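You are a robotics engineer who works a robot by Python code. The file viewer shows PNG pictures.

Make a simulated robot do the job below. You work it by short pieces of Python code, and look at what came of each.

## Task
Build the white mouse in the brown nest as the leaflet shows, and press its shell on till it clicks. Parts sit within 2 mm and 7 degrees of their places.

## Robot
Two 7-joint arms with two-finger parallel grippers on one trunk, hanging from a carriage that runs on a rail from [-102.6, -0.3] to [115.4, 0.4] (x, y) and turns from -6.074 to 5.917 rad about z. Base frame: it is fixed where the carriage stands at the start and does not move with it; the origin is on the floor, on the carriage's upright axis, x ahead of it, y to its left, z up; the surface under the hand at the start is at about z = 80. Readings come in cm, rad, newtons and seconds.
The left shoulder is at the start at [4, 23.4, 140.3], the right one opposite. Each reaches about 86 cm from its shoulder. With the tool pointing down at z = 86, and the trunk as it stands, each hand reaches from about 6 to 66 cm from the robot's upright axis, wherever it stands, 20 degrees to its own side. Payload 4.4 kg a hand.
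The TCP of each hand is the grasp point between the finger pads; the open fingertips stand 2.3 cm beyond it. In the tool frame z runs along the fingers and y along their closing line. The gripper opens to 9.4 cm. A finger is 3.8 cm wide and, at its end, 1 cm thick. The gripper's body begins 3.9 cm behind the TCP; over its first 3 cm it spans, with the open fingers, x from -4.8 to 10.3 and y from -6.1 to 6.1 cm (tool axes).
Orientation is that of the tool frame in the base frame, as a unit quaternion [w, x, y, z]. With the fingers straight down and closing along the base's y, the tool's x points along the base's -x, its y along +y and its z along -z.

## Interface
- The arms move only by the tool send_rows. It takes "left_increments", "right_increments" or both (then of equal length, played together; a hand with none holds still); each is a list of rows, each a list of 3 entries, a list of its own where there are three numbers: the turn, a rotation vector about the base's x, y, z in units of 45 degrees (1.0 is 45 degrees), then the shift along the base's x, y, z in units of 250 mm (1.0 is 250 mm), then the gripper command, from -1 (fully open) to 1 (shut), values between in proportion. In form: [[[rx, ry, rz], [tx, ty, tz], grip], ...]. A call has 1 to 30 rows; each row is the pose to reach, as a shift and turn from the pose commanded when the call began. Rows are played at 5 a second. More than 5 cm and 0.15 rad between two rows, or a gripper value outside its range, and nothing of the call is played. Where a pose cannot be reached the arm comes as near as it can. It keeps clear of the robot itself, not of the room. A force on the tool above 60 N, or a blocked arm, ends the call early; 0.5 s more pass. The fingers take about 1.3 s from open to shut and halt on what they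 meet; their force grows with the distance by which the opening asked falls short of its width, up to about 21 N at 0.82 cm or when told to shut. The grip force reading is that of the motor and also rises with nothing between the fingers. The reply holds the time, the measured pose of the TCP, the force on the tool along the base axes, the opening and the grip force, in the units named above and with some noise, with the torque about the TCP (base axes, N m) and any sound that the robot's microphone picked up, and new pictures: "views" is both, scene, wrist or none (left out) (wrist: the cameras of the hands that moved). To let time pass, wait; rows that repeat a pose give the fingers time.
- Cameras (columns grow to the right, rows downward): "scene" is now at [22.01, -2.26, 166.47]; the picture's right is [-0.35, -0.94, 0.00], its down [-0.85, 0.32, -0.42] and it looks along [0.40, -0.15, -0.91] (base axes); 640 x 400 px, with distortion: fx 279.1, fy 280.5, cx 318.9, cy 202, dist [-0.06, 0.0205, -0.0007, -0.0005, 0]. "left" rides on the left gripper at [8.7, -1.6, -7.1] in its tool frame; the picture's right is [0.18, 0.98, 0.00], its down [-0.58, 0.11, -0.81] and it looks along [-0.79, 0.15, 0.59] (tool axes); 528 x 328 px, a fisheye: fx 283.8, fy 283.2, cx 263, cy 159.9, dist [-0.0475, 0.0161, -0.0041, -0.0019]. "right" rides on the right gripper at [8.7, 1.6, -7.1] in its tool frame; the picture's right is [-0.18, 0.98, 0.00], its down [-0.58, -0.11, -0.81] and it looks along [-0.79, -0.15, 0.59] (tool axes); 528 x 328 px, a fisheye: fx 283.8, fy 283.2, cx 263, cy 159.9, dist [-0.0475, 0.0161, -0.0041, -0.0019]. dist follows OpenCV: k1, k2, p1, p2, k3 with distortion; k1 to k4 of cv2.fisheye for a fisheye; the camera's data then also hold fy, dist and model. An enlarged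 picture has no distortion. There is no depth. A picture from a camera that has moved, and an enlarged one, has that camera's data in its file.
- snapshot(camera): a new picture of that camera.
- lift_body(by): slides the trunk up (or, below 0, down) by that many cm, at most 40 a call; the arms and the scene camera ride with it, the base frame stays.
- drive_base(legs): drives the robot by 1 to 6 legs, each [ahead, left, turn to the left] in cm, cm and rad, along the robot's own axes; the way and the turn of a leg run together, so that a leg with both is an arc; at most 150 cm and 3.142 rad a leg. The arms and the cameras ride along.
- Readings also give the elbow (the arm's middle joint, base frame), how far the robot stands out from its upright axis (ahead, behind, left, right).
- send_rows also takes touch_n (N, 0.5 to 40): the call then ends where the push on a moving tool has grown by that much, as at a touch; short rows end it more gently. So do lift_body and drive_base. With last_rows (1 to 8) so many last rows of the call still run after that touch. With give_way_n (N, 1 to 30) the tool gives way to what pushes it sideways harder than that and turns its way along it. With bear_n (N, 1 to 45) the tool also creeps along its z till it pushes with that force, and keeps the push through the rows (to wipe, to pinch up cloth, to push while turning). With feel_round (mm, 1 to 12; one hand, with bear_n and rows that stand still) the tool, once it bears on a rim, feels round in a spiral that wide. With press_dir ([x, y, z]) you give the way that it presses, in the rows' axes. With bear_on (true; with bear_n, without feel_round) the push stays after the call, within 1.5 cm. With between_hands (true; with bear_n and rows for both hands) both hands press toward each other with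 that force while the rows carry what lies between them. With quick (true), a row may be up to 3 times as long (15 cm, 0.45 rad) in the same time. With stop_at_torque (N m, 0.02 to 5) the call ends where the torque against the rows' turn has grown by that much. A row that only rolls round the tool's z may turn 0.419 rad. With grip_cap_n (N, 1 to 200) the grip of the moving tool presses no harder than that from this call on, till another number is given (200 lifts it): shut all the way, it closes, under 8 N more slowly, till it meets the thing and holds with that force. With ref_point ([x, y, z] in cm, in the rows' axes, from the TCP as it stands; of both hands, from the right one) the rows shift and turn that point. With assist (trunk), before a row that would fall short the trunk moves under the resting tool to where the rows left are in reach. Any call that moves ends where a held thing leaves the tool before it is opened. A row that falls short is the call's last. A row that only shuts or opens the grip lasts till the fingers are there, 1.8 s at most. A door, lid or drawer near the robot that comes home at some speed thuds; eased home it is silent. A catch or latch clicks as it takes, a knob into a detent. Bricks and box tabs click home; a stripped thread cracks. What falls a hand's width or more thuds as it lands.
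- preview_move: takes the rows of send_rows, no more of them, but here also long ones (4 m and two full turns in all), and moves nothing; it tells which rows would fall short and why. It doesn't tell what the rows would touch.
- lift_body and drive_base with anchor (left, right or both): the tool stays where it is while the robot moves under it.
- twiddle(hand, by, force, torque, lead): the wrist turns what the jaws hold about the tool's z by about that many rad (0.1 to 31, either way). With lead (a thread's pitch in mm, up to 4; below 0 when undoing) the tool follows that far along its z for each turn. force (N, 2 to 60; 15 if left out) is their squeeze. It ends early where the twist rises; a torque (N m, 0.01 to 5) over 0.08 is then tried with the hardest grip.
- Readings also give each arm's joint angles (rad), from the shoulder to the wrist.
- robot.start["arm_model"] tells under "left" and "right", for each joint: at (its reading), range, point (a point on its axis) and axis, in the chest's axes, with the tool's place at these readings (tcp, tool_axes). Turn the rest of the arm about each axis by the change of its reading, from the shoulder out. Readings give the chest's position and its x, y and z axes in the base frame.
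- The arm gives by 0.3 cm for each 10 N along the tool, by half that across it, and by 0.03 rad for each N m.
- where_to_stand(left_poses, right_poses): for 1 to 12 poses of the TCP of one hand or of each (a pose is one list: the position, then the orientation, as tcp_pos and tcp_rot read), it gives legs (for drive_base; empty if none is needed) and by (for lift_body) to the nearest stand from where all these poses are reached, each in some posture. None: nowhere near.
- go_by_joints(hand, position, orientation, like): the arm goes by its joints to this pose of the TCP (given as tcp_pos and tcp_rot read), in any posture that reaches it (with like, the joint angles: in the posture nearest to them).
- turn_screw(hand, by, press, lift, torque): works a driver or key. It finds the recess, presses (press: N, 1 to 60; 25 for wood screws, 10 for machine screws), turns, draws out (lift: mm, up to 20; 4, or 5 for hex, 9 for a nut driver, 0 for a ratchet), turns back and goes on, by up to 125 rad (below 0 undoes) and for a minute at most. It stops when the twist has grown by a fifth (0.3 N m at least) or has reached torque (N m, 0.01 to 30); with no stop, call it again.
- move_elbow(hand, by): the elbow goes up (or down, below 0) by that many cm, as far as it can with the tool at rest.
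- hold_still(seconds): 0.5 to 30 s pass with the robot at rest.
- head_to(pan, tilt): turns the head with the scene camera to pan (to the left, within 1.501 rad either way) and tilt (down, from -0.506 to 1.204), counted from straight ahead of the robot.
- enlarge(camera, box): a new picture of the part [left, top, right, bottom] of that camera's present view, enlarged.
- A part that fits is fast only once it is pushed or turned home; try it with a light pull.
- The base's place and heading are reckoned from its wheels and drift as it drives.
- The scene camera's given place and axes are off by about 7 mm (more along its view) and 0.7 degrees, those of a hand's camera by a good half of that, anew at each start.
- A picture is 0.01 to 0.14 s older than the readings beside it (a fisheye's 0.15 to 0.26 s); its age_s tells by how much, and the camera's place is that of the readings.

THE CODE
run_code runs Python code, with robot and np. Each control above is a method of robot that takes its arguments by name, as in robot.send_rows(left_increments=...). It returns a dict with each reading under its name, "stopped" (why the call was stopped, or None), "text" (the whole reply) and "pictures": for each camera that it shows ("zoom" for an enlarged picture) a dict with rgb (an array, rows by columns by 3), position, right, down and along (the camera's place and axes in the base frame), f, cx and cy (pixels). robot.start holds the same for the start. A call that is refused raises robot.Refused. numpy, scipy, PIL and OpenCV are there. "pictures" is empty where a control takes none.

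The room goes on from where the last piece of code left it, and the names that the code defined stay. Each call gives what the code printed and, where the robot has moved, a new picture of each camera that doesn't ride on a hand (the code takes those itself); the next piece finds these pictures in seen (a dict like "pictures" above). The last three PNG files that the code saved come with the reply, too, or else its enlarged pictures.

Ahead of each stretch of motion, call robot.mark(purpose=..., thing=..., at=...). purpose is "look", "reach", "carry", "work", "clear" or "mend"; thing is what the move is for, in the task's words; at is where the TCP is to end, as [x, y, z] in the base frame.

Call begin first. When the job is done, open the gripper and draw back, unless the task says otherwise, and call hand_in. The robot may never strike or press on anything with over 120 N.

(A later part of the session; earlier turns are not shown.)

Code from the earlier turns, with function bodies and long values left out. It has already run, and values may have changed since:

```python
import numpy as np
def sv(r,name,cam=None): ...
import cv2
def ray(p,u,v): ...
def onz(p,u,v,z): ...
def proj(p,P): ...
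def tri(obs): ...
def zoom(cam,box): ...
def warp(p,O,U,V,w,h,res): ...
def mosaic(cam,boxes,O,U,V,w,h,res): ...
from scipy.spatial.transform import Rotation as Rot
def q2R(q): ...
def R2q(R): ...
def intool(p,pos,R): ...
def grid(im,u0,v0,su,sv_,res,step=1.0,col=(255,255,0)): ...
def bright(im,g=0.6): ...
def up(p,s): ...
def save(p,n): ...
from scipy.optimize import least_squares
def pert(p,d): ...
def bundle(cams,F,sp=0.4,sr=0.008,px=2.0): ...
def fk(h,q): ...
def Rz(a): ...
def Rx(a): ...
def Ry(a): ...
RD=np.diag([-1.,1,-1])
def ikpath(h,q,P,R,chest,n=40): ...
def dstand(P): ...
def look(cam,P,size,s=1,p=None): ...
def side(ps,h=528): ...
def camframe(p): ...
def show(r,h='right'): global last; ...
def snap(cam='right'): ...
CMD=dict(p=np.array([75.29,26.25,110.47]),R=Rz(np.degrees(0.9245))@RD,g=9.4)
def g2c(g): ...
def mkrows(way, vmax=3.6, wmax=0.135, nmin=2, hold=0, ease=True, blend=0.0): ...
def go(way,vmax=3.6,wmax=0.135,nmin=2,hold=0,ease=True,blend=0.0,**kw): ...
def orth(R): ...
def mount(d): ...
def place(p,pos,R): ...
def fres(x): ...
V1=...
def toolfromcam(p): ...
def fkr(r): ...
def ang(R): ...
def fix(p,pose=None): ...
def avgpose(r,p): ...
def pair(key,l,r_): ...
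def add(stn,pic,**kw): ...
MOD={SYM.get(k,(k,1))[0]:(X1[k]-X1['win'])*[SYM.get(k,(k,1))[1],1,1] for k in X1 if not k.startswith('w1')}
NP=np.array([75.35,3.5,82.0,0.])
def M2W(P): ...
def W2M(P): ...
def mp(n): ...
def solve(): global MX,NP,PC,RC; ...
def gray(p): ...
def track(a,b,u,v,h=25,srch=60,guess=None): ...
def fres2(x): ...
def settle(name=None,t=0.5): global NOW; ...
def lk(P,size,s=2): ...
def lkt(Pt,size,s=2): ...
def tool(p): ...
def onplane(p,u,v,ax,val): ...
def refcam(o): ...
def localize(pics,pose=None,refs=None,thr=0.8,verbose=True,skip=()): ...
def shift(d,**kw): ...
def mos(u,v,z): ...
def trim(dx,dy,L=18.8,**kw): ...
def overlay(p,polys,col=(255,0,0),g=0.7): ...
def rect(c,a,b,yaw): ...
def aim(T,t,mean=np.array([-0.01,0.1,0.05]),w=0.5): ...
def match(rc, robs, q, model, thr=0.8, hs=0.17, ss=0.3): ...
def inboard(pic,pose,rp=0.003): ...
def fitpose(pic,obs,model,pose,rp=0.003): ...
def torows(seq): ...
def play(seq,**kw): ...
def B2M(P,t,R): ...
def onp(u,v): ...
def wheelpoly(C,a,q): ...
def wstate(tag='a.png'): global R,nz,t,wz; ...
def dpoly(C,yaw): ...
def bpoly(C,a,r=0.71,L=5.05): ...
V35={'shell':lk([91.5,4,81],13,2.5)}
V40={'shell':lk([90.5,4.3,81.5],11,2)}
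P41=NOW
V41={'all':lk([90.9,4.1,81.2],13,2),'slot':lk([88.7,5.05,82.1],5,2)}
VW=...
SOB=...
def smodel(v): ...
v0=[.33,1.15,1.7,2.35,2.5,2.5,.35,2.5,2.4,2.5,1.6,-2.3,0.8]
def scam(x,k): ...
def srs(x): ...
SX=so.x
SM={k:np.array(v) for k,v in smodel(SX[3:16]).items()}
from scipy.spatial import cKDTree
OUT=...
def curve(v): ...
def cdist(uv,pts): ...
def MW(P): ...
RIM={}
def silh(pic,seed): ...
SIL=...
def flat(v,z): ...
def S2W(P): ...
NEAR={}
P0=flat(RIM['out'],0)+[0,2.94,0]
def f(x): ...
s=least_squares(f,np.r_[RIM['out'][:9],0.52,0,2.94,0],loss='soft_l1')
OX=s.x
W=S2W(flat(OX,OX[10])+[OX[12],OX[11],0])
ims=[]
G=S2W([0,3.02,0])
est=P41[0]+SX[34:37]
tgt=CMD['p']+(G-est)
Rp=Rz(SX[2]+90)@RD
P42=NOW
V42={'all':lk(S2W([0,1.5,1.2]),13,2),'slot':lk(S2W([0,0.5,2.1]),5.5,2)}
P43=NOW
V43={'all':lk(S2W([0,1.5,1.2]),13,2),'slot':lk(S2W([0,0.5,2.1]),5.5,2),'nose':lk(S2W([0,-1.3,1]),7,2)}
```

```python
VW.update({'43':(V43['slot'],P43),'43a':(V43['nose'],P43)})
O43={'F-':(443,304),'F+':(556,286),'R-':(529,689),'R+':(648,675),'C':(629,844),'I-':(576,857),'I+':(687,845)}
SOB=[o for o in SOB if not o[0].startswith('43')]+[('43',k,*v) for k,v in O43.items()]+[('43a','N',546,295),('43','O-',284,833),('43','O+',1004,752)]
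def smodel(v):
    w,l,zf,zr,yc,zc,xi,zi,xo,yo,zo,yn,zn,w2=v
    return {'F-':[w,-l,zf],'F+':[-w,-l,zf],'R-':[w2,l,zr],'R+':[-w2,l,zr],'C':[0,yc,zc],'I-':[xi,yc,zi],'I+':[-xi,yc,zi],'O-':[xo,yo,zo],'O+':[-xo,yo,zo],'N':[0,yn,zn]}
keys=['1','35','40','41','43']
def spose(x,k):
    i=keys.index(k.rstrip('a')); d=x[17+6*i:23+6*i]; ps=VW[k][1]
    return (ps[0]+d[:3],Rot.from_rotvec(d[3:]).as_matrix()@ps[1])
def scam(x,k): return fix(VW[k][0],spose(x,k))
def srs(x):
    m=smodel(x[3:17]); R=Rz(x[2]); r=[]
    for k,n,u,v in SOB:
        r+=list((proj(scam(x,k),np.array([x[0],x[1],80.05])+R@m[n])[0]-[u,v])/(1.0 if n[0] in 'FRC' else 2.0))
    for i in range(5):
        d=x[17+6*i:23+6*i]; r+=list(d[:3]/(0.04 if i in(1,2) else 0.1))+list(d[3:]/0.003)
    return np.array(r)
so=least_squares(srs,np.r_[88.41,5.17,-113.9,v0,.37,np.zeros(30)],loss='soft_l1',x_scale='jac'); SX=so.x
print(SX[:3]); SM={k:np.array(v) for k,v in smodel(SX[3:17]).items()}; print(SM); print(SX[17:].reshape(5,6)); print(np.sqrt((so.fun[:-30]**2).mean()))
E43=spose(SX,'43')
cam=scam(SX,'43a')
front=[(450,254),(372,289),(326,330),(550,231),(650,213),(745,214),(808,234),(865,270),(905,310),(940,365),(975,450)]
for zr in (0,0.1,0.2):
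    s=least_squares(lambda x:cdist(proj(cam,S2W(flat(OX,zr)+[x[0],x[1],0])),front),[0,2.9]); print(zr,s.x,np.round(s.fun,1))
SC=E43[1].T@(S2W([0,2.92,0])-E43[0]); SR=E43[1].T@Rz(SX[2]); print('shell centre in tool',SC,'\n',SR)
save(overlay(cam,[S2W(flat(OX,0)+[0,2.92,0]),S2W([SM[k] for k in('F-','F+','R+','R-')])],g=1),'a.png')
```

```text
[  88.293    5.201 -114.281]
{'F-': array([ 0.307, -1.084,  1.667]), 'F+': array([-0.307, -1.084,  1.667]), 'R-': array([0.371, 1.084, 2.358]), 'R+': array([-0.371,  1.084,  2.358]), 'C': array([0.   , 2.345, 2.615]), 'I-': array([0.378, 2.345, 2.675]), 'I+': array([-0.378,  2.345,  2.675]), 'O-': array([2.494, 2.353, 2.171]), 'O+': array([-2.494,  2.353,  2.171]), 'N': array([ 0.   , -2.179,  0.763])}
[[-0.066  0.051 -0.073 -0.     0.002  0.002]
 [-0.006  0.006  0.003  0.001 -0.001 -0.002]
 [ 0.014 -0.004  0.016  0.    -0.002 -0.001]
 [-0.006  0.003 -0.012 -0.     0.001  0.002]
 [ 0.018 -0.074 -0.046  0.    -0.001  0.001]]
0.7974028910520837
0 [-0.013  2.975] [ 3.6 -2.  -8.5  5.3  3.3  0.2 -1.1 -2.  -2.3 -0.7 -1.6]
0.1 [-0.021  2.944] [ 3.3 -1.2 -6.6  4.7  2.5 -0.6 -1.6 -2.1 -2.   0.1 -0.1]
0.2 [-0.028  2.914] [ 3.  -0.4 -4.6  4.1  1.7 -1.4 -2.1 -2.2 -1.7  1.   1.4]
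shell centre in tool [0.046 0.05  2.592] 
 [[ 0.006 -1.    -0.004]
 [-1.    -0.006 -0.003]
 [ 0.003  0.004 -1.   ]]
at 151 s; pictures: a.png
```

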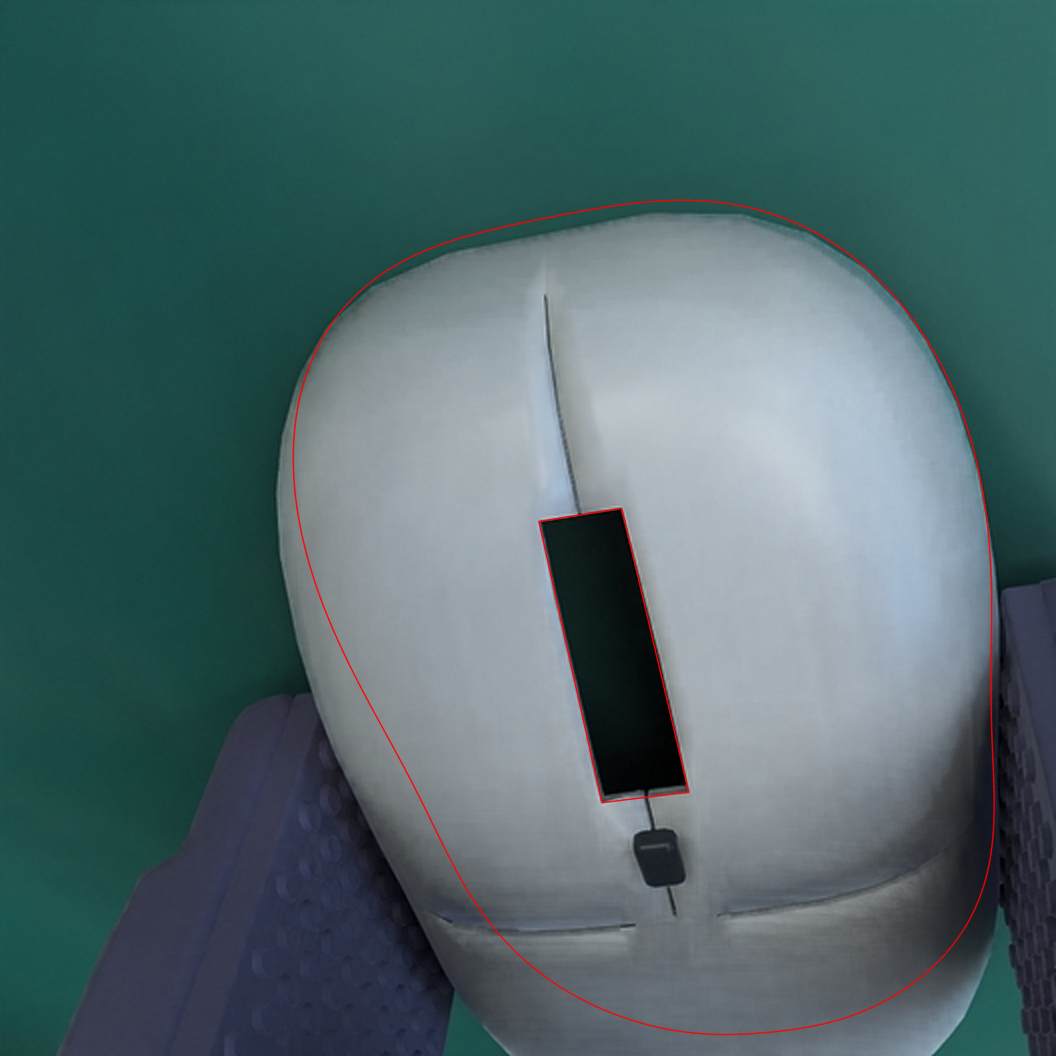

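```python
SC=E43[1].T@(S2W([0,2.94,0])-E43[0])
RT=Rz(NP[3])@SR.T
def tcp_for(zr): return M2W([0,0,zr])-RT@SC
print(tcp_for(0.55),tcp_for(3.3))
p0=CMD['p'].copy(); R0=CMD['R'].copy(); H=tcp_for(3.3)
robot.mark(purpose='carry',thing='white shell',at=list(tcp_for(0.55)))
go([(p0+[0,0,2.0],R0,None),([89.5,4.05,88.3],Rz(18)@R0,None),([H[0]+1.5,H[1],H[2]+1.3],Rz(-8)@RT,None),(H,RT,None)],vmax=2.5,blend=1.0)
pic=settle('44'); P44=NOW
V44={'n':lk(M2W([0,-2,0.5]),9,2.5),'slot':lkt([2.5,0,0.5],5.5,2)}
save(up(pic,2),'a.png'); save(bright(V44['n']['rgb'],0.7),'b.png'); save(V44['slot'],'c.png')
```

```text
[75.416  3.661 84.949] [75.416  3.661 87.699]
t 154.9 stop None pos [75.49, 3.54, 87.74] rot [-0.003, 0.71, -0.704, -0.001] F [1.1, -0.1, -1.4] T [0.04, -0.02, 0.0] gap 6.31 gf 14.8
   q [0.15, 1.021, -0.812, 1.731, 0.857, -1.133, -0.054] elbow [71.63, -25.39, 119.31] clear 22.9 chest [22.71, 0.04, 140.26]
    right joints allow a turn about the tool's z of : [4.363, -3.142]
   cmd [75.416  3.661 87.699] err [ 0.074 -0.121  0.041] [ 0.115  0.008 -0.055]
t 155.4 stop None pos [75.46, 3.59, 87.72] rot [-0.003, 0.71, -0.704, -0.001] F [-1.4, -1.0, 0.1] T [0.01, 0.01, -0.03] gap 6.31 gf 14.4
   q [0.15, 1.019, -0.812, 1.731, 0.857, -1.133, -0.052] elbow [71.63, -25.39, 119.31] clear 22.9 chest [22.71, 0.05, 140.26]
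    left_mean force : [-0.29, 0.1, 0.34]
    right_mean force : [0.06, -0.17, -0.03]
   avg [75.393  3.58  87.658] -cmd [-0.023 -0.081 -0.04 ] [ 0.145 -0.014 -0.118]
at 155 s; pictures: scene, a.png, b.png, c.png
```

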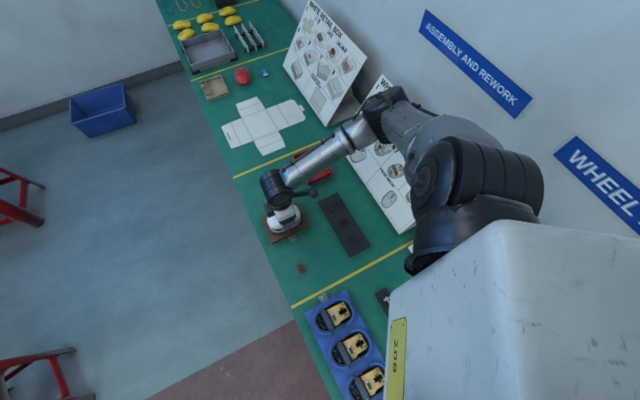

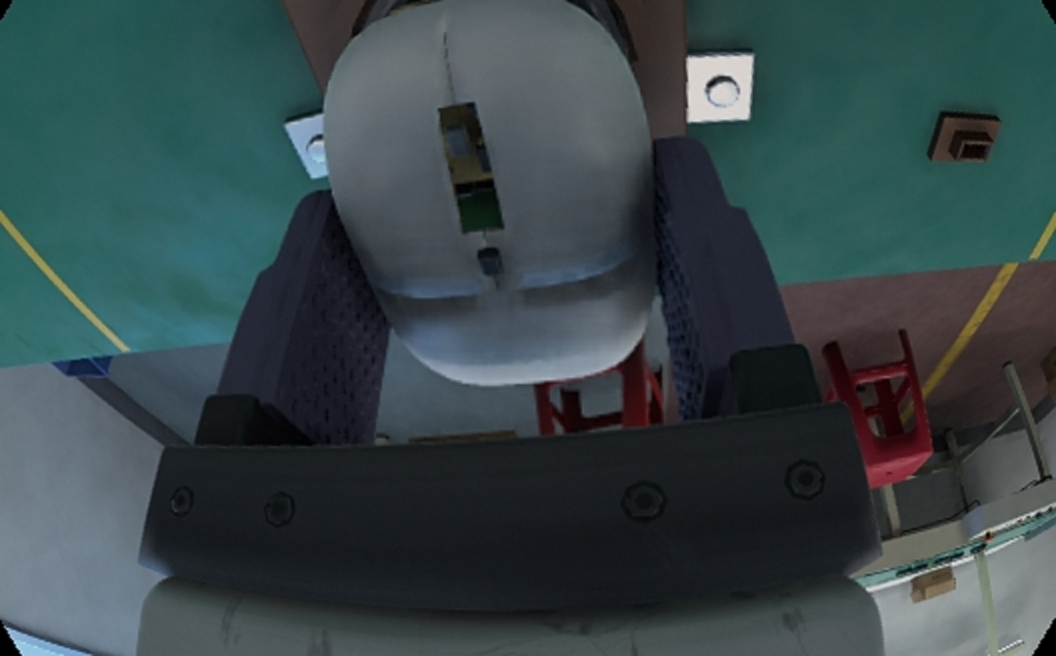

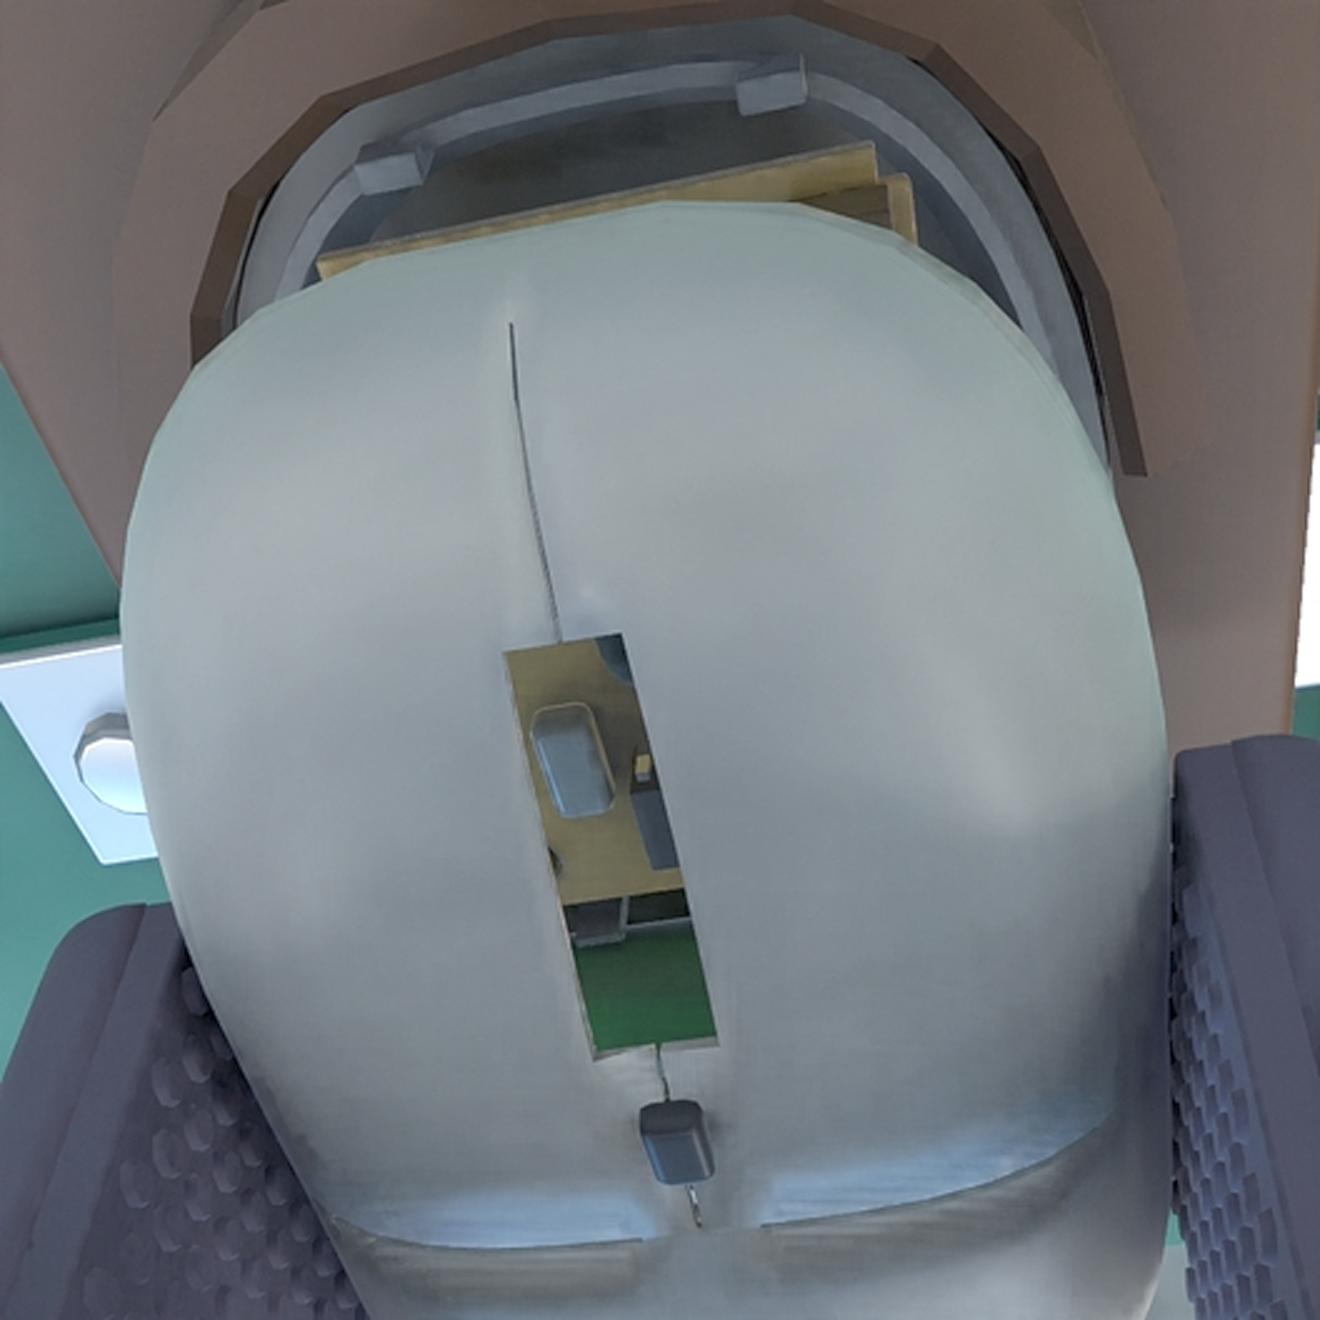

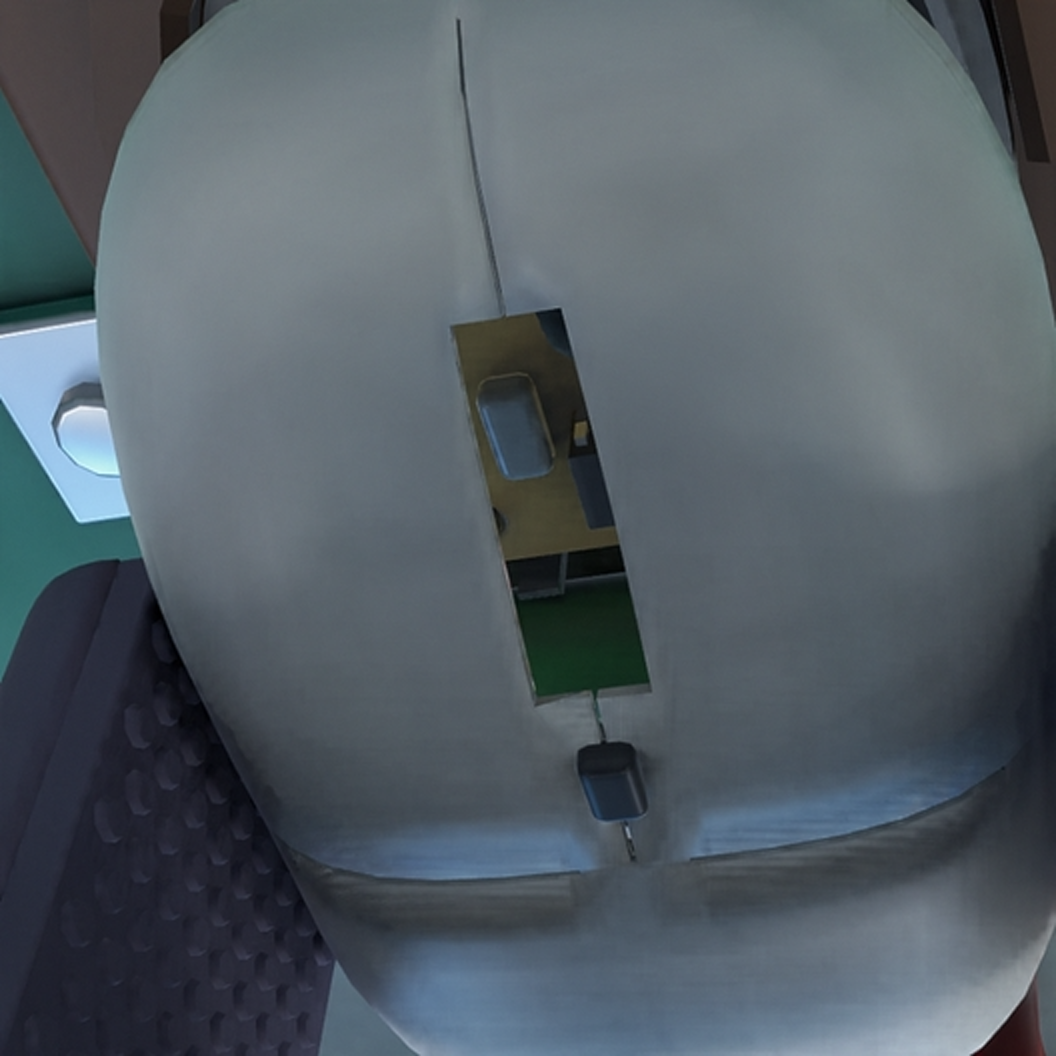

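```python
def S2T(P): return (np.asarray(P,float)-[0,2.94,0])@SR.T+SC
print({k:proj(tool(V44['slot']),S2T(v))[0].round(0).tolist() for k,v in SM.items()})
E44=localize([V44['n']],refs=['13','20','22','7','3'],thr=0.7)
def shellM(E):
    c=W2M(E[0]+E[1]@SC); r=np.degrees(Rot.from_matrix(Rz(-NP[3])@E[1]@SR).as_rotvec()); print('shell centre M',c,'rot',r); return c,r
shellM(E44); shellM(P44)
q=fix(V44['n'],E44)
im=overlay(q,[MW(flat(OX,0.6))])
for k in MOD:
    if k.startswith('n'):
        u=proj(q,M2W(mp(k)))[0]; cv2.circle(im,(int(u[0]),int(u[1])),4,(0,255,0),1)
save(im,'a.png')
snap('scene'); save(look('scene',M2W([0,0,2]),11,2),'b.png')
```

```text
{'F-': [449.0, 326.0], 'F+': [560.0, 308.0], 'R-': [534.0, 706.0], 'R+': [651.0, 691.0], 'C': [633.0, 859.0], 'I-': [578.0, 871.0], 'I+': [689.0, 860.0], 'O-': [293.0, 847.0], 'O+': [1002.0, 769.0], 'N': [459.0, 21.0]}
loc 3 / 6 ['nv3R', 'nwFRin', 'nv3L'] rms 0.56 d [ 0.011  0.03  -0.015] [-0.027 -0.031  0.024] M [ 0.029 -0.034  5.837] ang [ 0.118 -0.046 -0.094]
shell centre M [-0.01  -0.046  3.245] rot [ 0.118 -0.046 -0.094]
shell centre M [-0.023 -0.074  3.26 ] rot [ 0.145 -0.015 -0.118]
at 155 s; pictures: a.png, b.png
```

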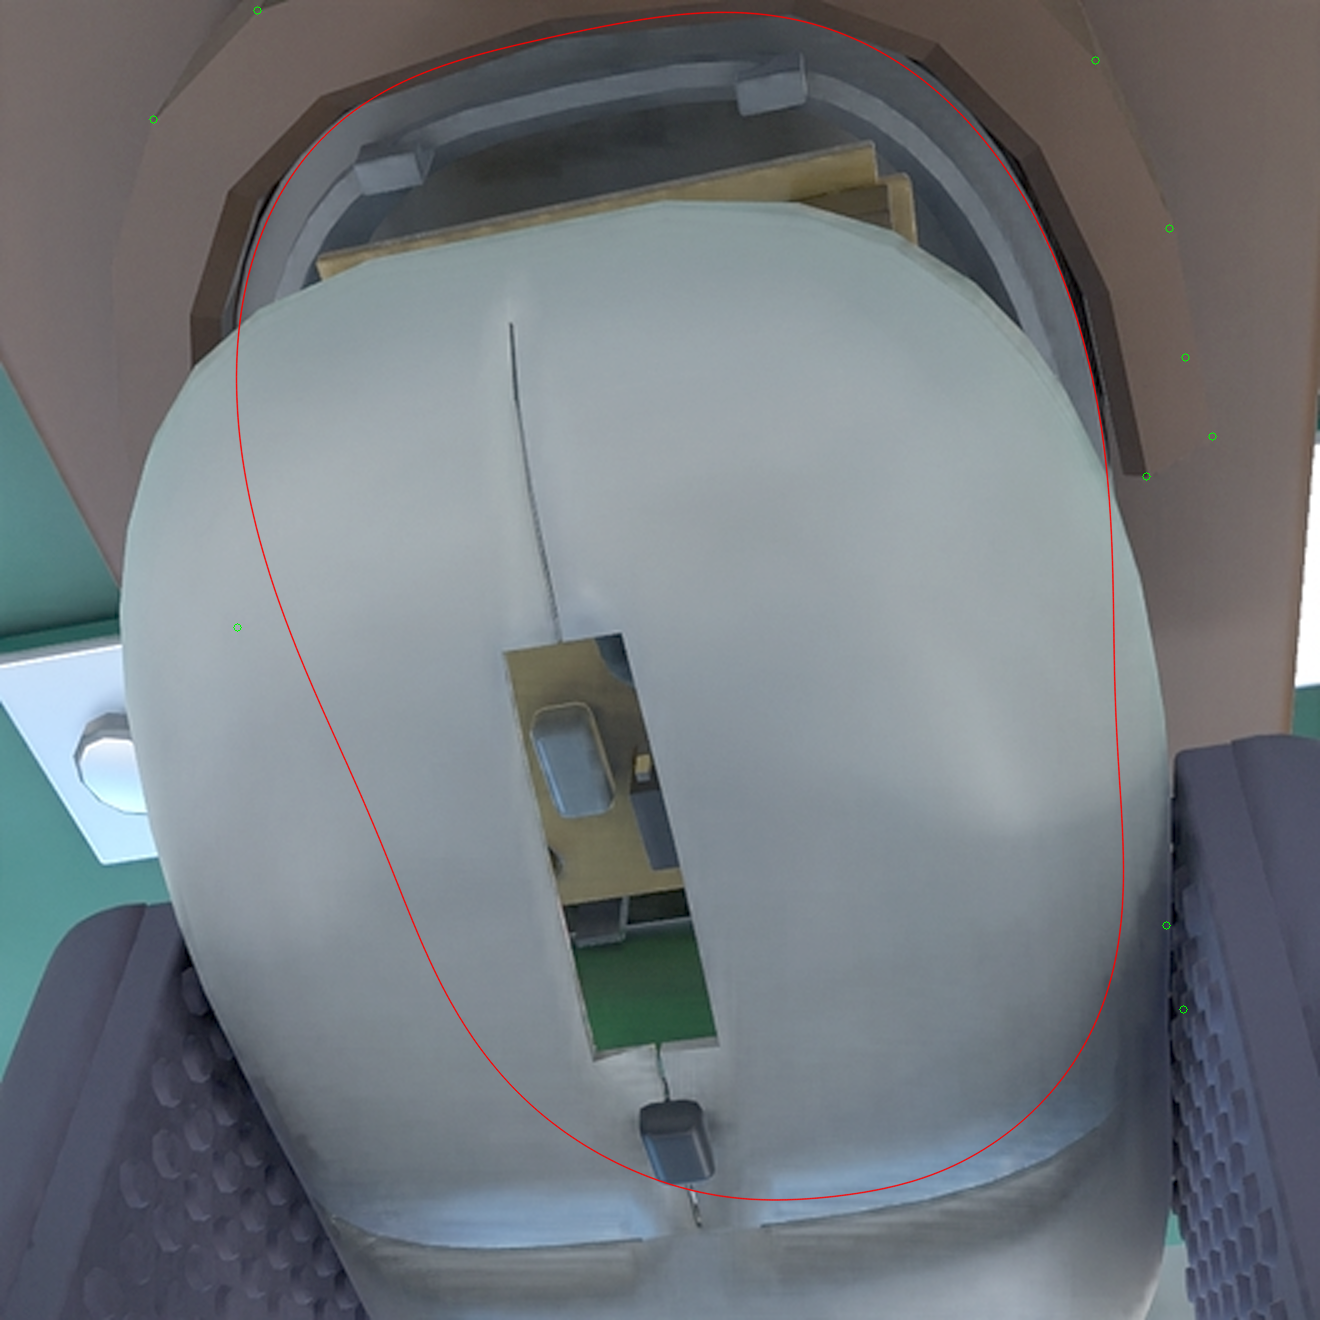

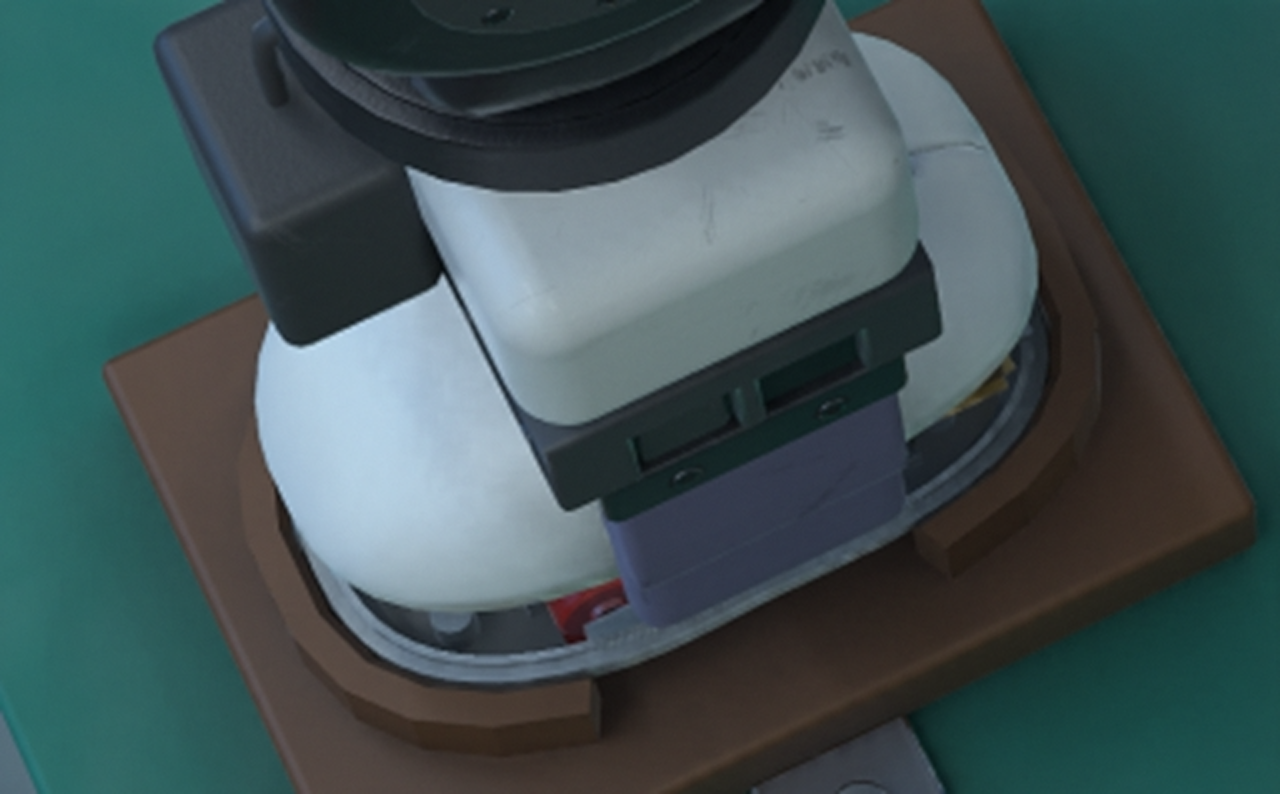

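```python
shift([0.01,0.04,-1.8],vmax=0.7,touch_n=4)
pic=settle('45'); P45=NOW
V45={'n':lk(M2W([0,-2,0.5]),9,2.5),'slot':lkt([2.5,0,0.5],5.5,2)}
E45=localize([V45['n']],refs=['13','20','22','7','3'],thr=0.7); shellM(E45); shellM(P45)
def nov(pic,E):
    q=fix(pic,E); im=overlay(q,[MW(flat(OX,0.6)),S2T([SM[k] for k in('F-','F+','R+','R-')])@E[1].T+E[0]])
    for k in MOD:
        if k.startswith('n'):
            u=proj(q,M2W(mp(k)))[0]; cv2.circle(im,(int(u[0]),int(u[1])),4,(0,255,0),1)
    return im
save(nov(V45['n'],E45),'a.png')
snap('scene'); save(look('scene',M2W([0,0,2]),11,2),'b.png')
```

```text
t 156.9 stop None pos [75.38, 3.48, 85.98] rot [-0.003, 0.71, -0.704, -0.001] F [-0.6, -0.2, 0.2] T [0.0, -0.02, 0.01] gap 6.31 gf 14.3
   q [0.148, 0.99, -0.822, 1.682, 0.841, -1.107, -0.07] elbow [71.17, -24.58, 118.68] clear 23.2 chest [22.71, 0.04, 140.26]
    right joints allow a turn about the tool's z of : [4.363, -3.142]
   cmd [75.426  3.701 85.899] err [-0.046 -0.221  0.081] [ 0.115  0.008 -0.055]
t 157.4 stop None pos [75.39, 3.49, 86.0] rot [-0.003, 0.71, -0.704, -0.001] F [0.1, 0.8, -0.5] T [0.01, -0.02, 0.0] gap 6.31 gf 13.6
   q [0.148, 0.99, -0.822, 1.682, 0.841, -1.107, -0.07] elbow [71.17, -24.58, 118.68] clear 23.2 chest [22.71, 0.05, 140.26]
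    left_mean force : [0.03, 0.12, 0.07]
    right_mean force : [-0.32, 0.27, -0.11]
   avg [75.39   3.534 85.942] -cmd [-0.035 -0.167  0.043] [ 0.088 -0.042 -0.111]
loc 4 / 6 ['nv2R', 'nwFRtop', 'nv2L', 'nv3L'] rms 0.42 d [-0.038  0.016  0.042] [-0.016 -0.039  0.024] M [-0.022 -0.093  4.177] ang [ 0.073 -0.081 -0.087]
shell centre M [-0.06  -0.107  1.585] rot [ 0.072 -0.081 -0.087]
shell centre M [-0.024 -0.123  1.543] rot [ 0.088 -0.043 -0.111]
at 157 s; pictures: scene, a.png, b.png
```

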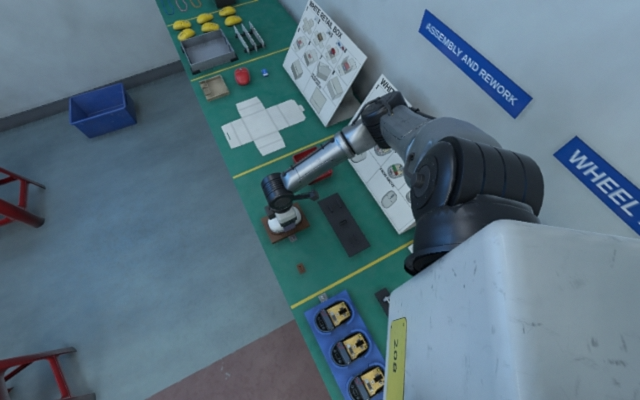

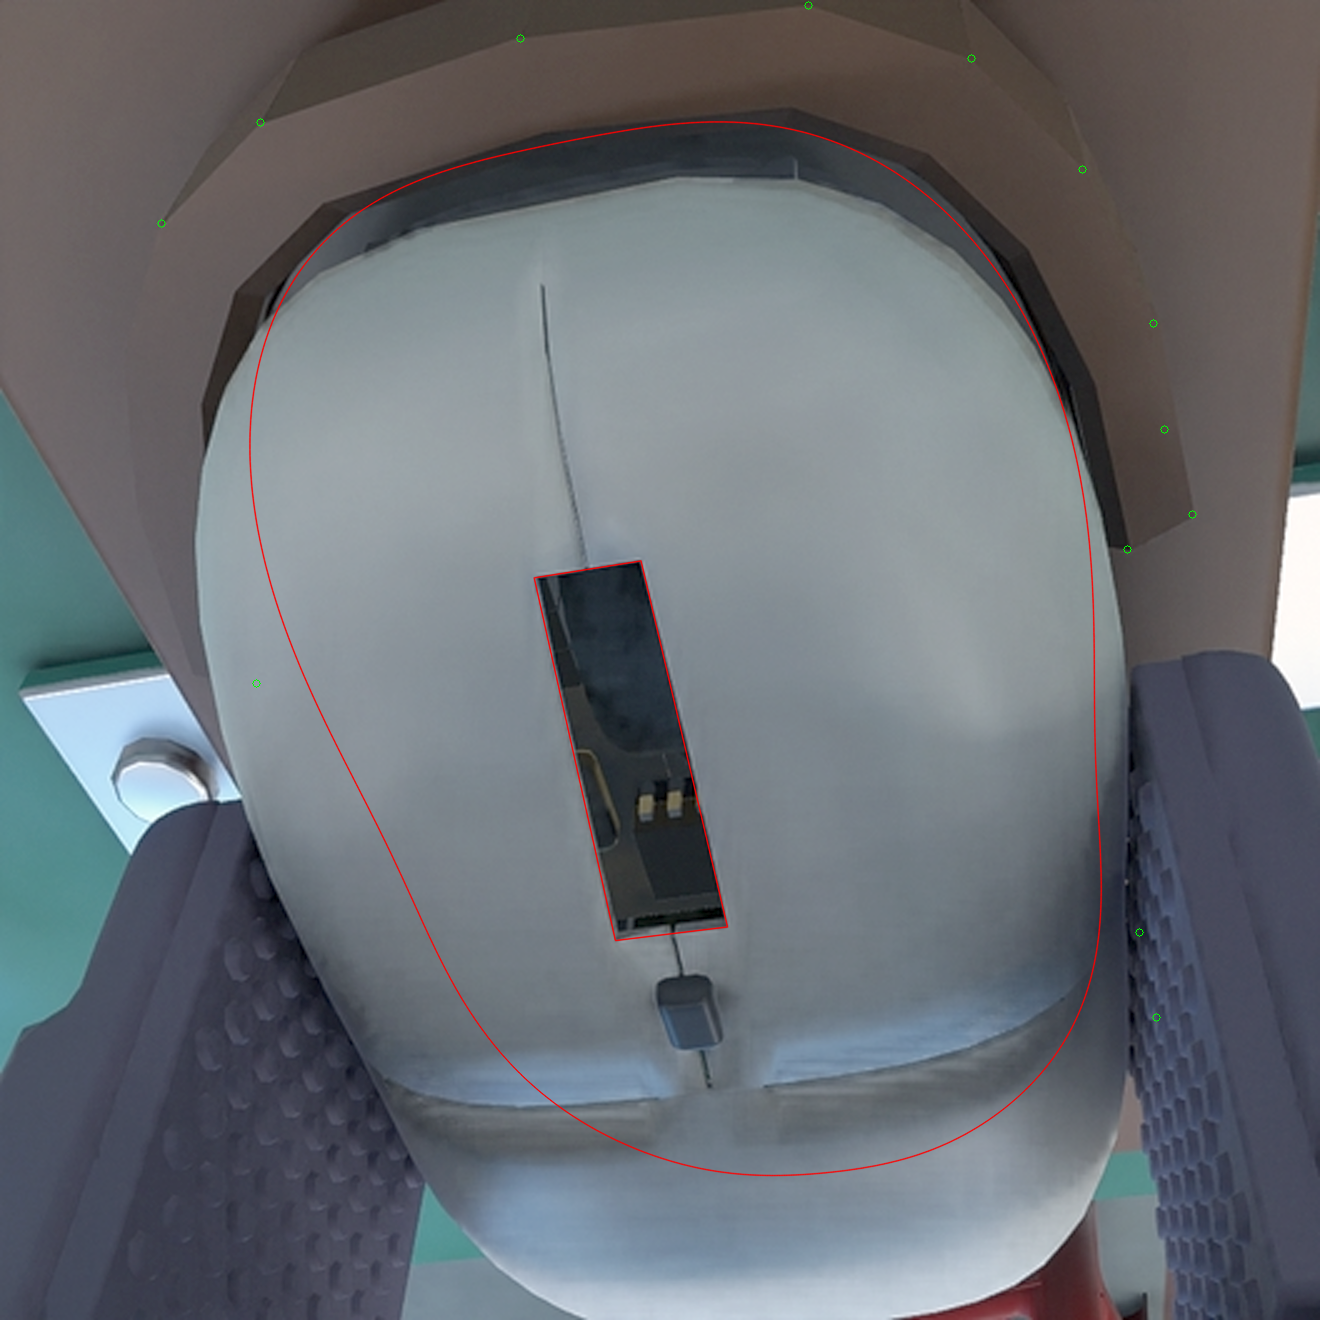

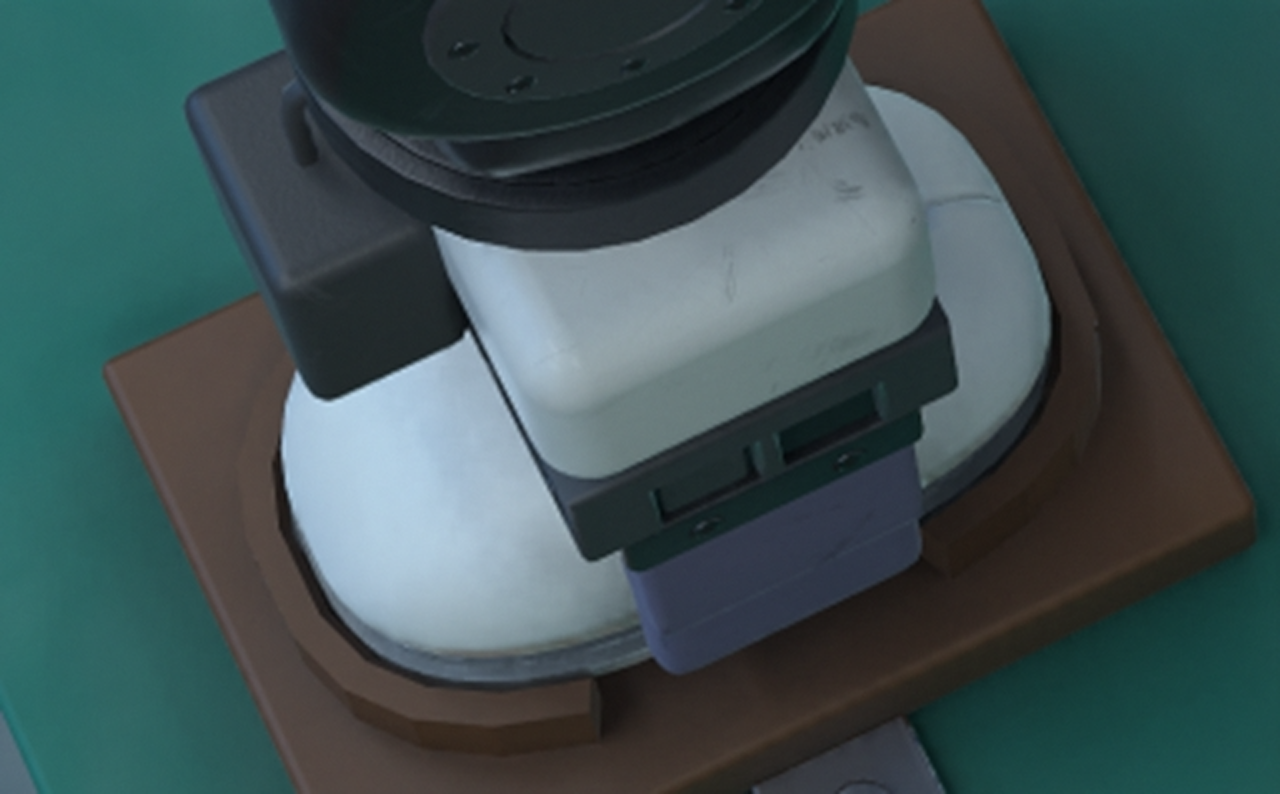

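```python
p0=CMD['p'].copy(); PXY=p0[:2]+[0.05,0.12]
r=go([(p0+[0.05,0.12,-0.15],None,None),(p0+[0.05,0.12,-1.0],None,None)],vmax=0.2,touch_n=4)
pic=settle('46'); P46=NOW
V46={'n':lk(M2W([0,-2,0.5]),9,2.5),'slot':lkt([2.5,0,0.5],5.5,2)}
E46=localize([V46['n']],refs=['13','20','22','7','3'],thr=0.7); shellM(E46); shellM(P46)
save(nov(V46['n'],E46),'a.png')
snap('scene'); S46=look('scene',M2W([0,0,2]),11,2); save(S46,'b.png')
```

```text
t 159.5 stop stopped in row 8 (right hand): the force on the tool changed by as much as was asked; the commanded pose now lies on the row's line, as far along as the tool got pos [75.4, 3.68, 85.07] rot [-0.003, 0.709, -0.705, -0.001] F [0.2, -0.6, 0.4] T [0.03, 0.0, 0.03] gap 6.31 gf 14.5
   q [0.15, 0.972, -0.827, 1.653, 0.838, -1.093, -0.082] elbow [70.84, -24.23, 118.0] clear 23.1 chest [22.71, 0.04, 140.25]
    right joints allow a turn about the tool's z of : [4.363, -3.142]
    heard : snap
    stopped in row 8 (right hand) : the force on the tool changed by as much as was asked; the commanded pose now lies on the row's line, as far along as the tool got
time: 159.5
left_tcp_pos: [39.01, 58.7, 114.59]
left_tcp_rot: [0.0, -0.447, 0.895, 0.001]
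left_ft_force: [0.5, -0.1, -0.5]
left_wrist_torque: [-0.03, 0.01, -0.05]
left_finger_gap: 9.43
left_gripper_force: 0.0
left_joint angles: [0.82, 0.468, -0.634, 1.599, 0.85, -2.011, 0.641]
left_elbow: [10.42, 47.84, 118.89]
right_tcp_pos: [75.4, 3.68, 85.07]
right_tcp_rot: [-0.003, 0.709, -0.705, -0.001]
right
   cmd [75.4   3.68 85.07] err [0. 0. 0.] [ 0.115  0.008 -0.217]
t 160.0 stop None pos [75.41, 3.68, 85.07] rot [-0.003, 0.709, -0.705, -0.001] F [-2.6, -1.4, 1.5] T [0.03, 0.06, 0.03] gap 6.31 gf 13.9
   q [0.15, 0.972, -0.826, 1.651, 0.84, -1.093, -0.086] elbow [71.12, -24.12, 117.8] clear 23.1 chest [22.68, 0.03, 140.26]
    left_mean force : [-0.18, 0.29, -0.05]
    right_mean force : [-1.67, -1.15, 1.05]
   avg [75.363  3.631 85.055] -cmd [-0.037 -0.049 -0.015] [ 0.182  0.119 -0.156]
loc 6 / 10 ['nv1L', 'nv2R', 'nwFRtop', 'nwFRin', 'nv2L', 'nv3L'] rms 0.48 d [0.036 0.006 0.044] [-0.029 -0.062  0.065] M [ 0.025 -0.007  3.293] ang [ 0.152  0.056 -0.091]
shell centre M [-0.019 -0.017  0.701] rot [ 0.153  0.056 -0.091]
shell centre M [-0.058 -0.021  0.656] rot [ 0.182  0.118 -0.156]
at 160 s; pictures: scene, a.png, b.png
```

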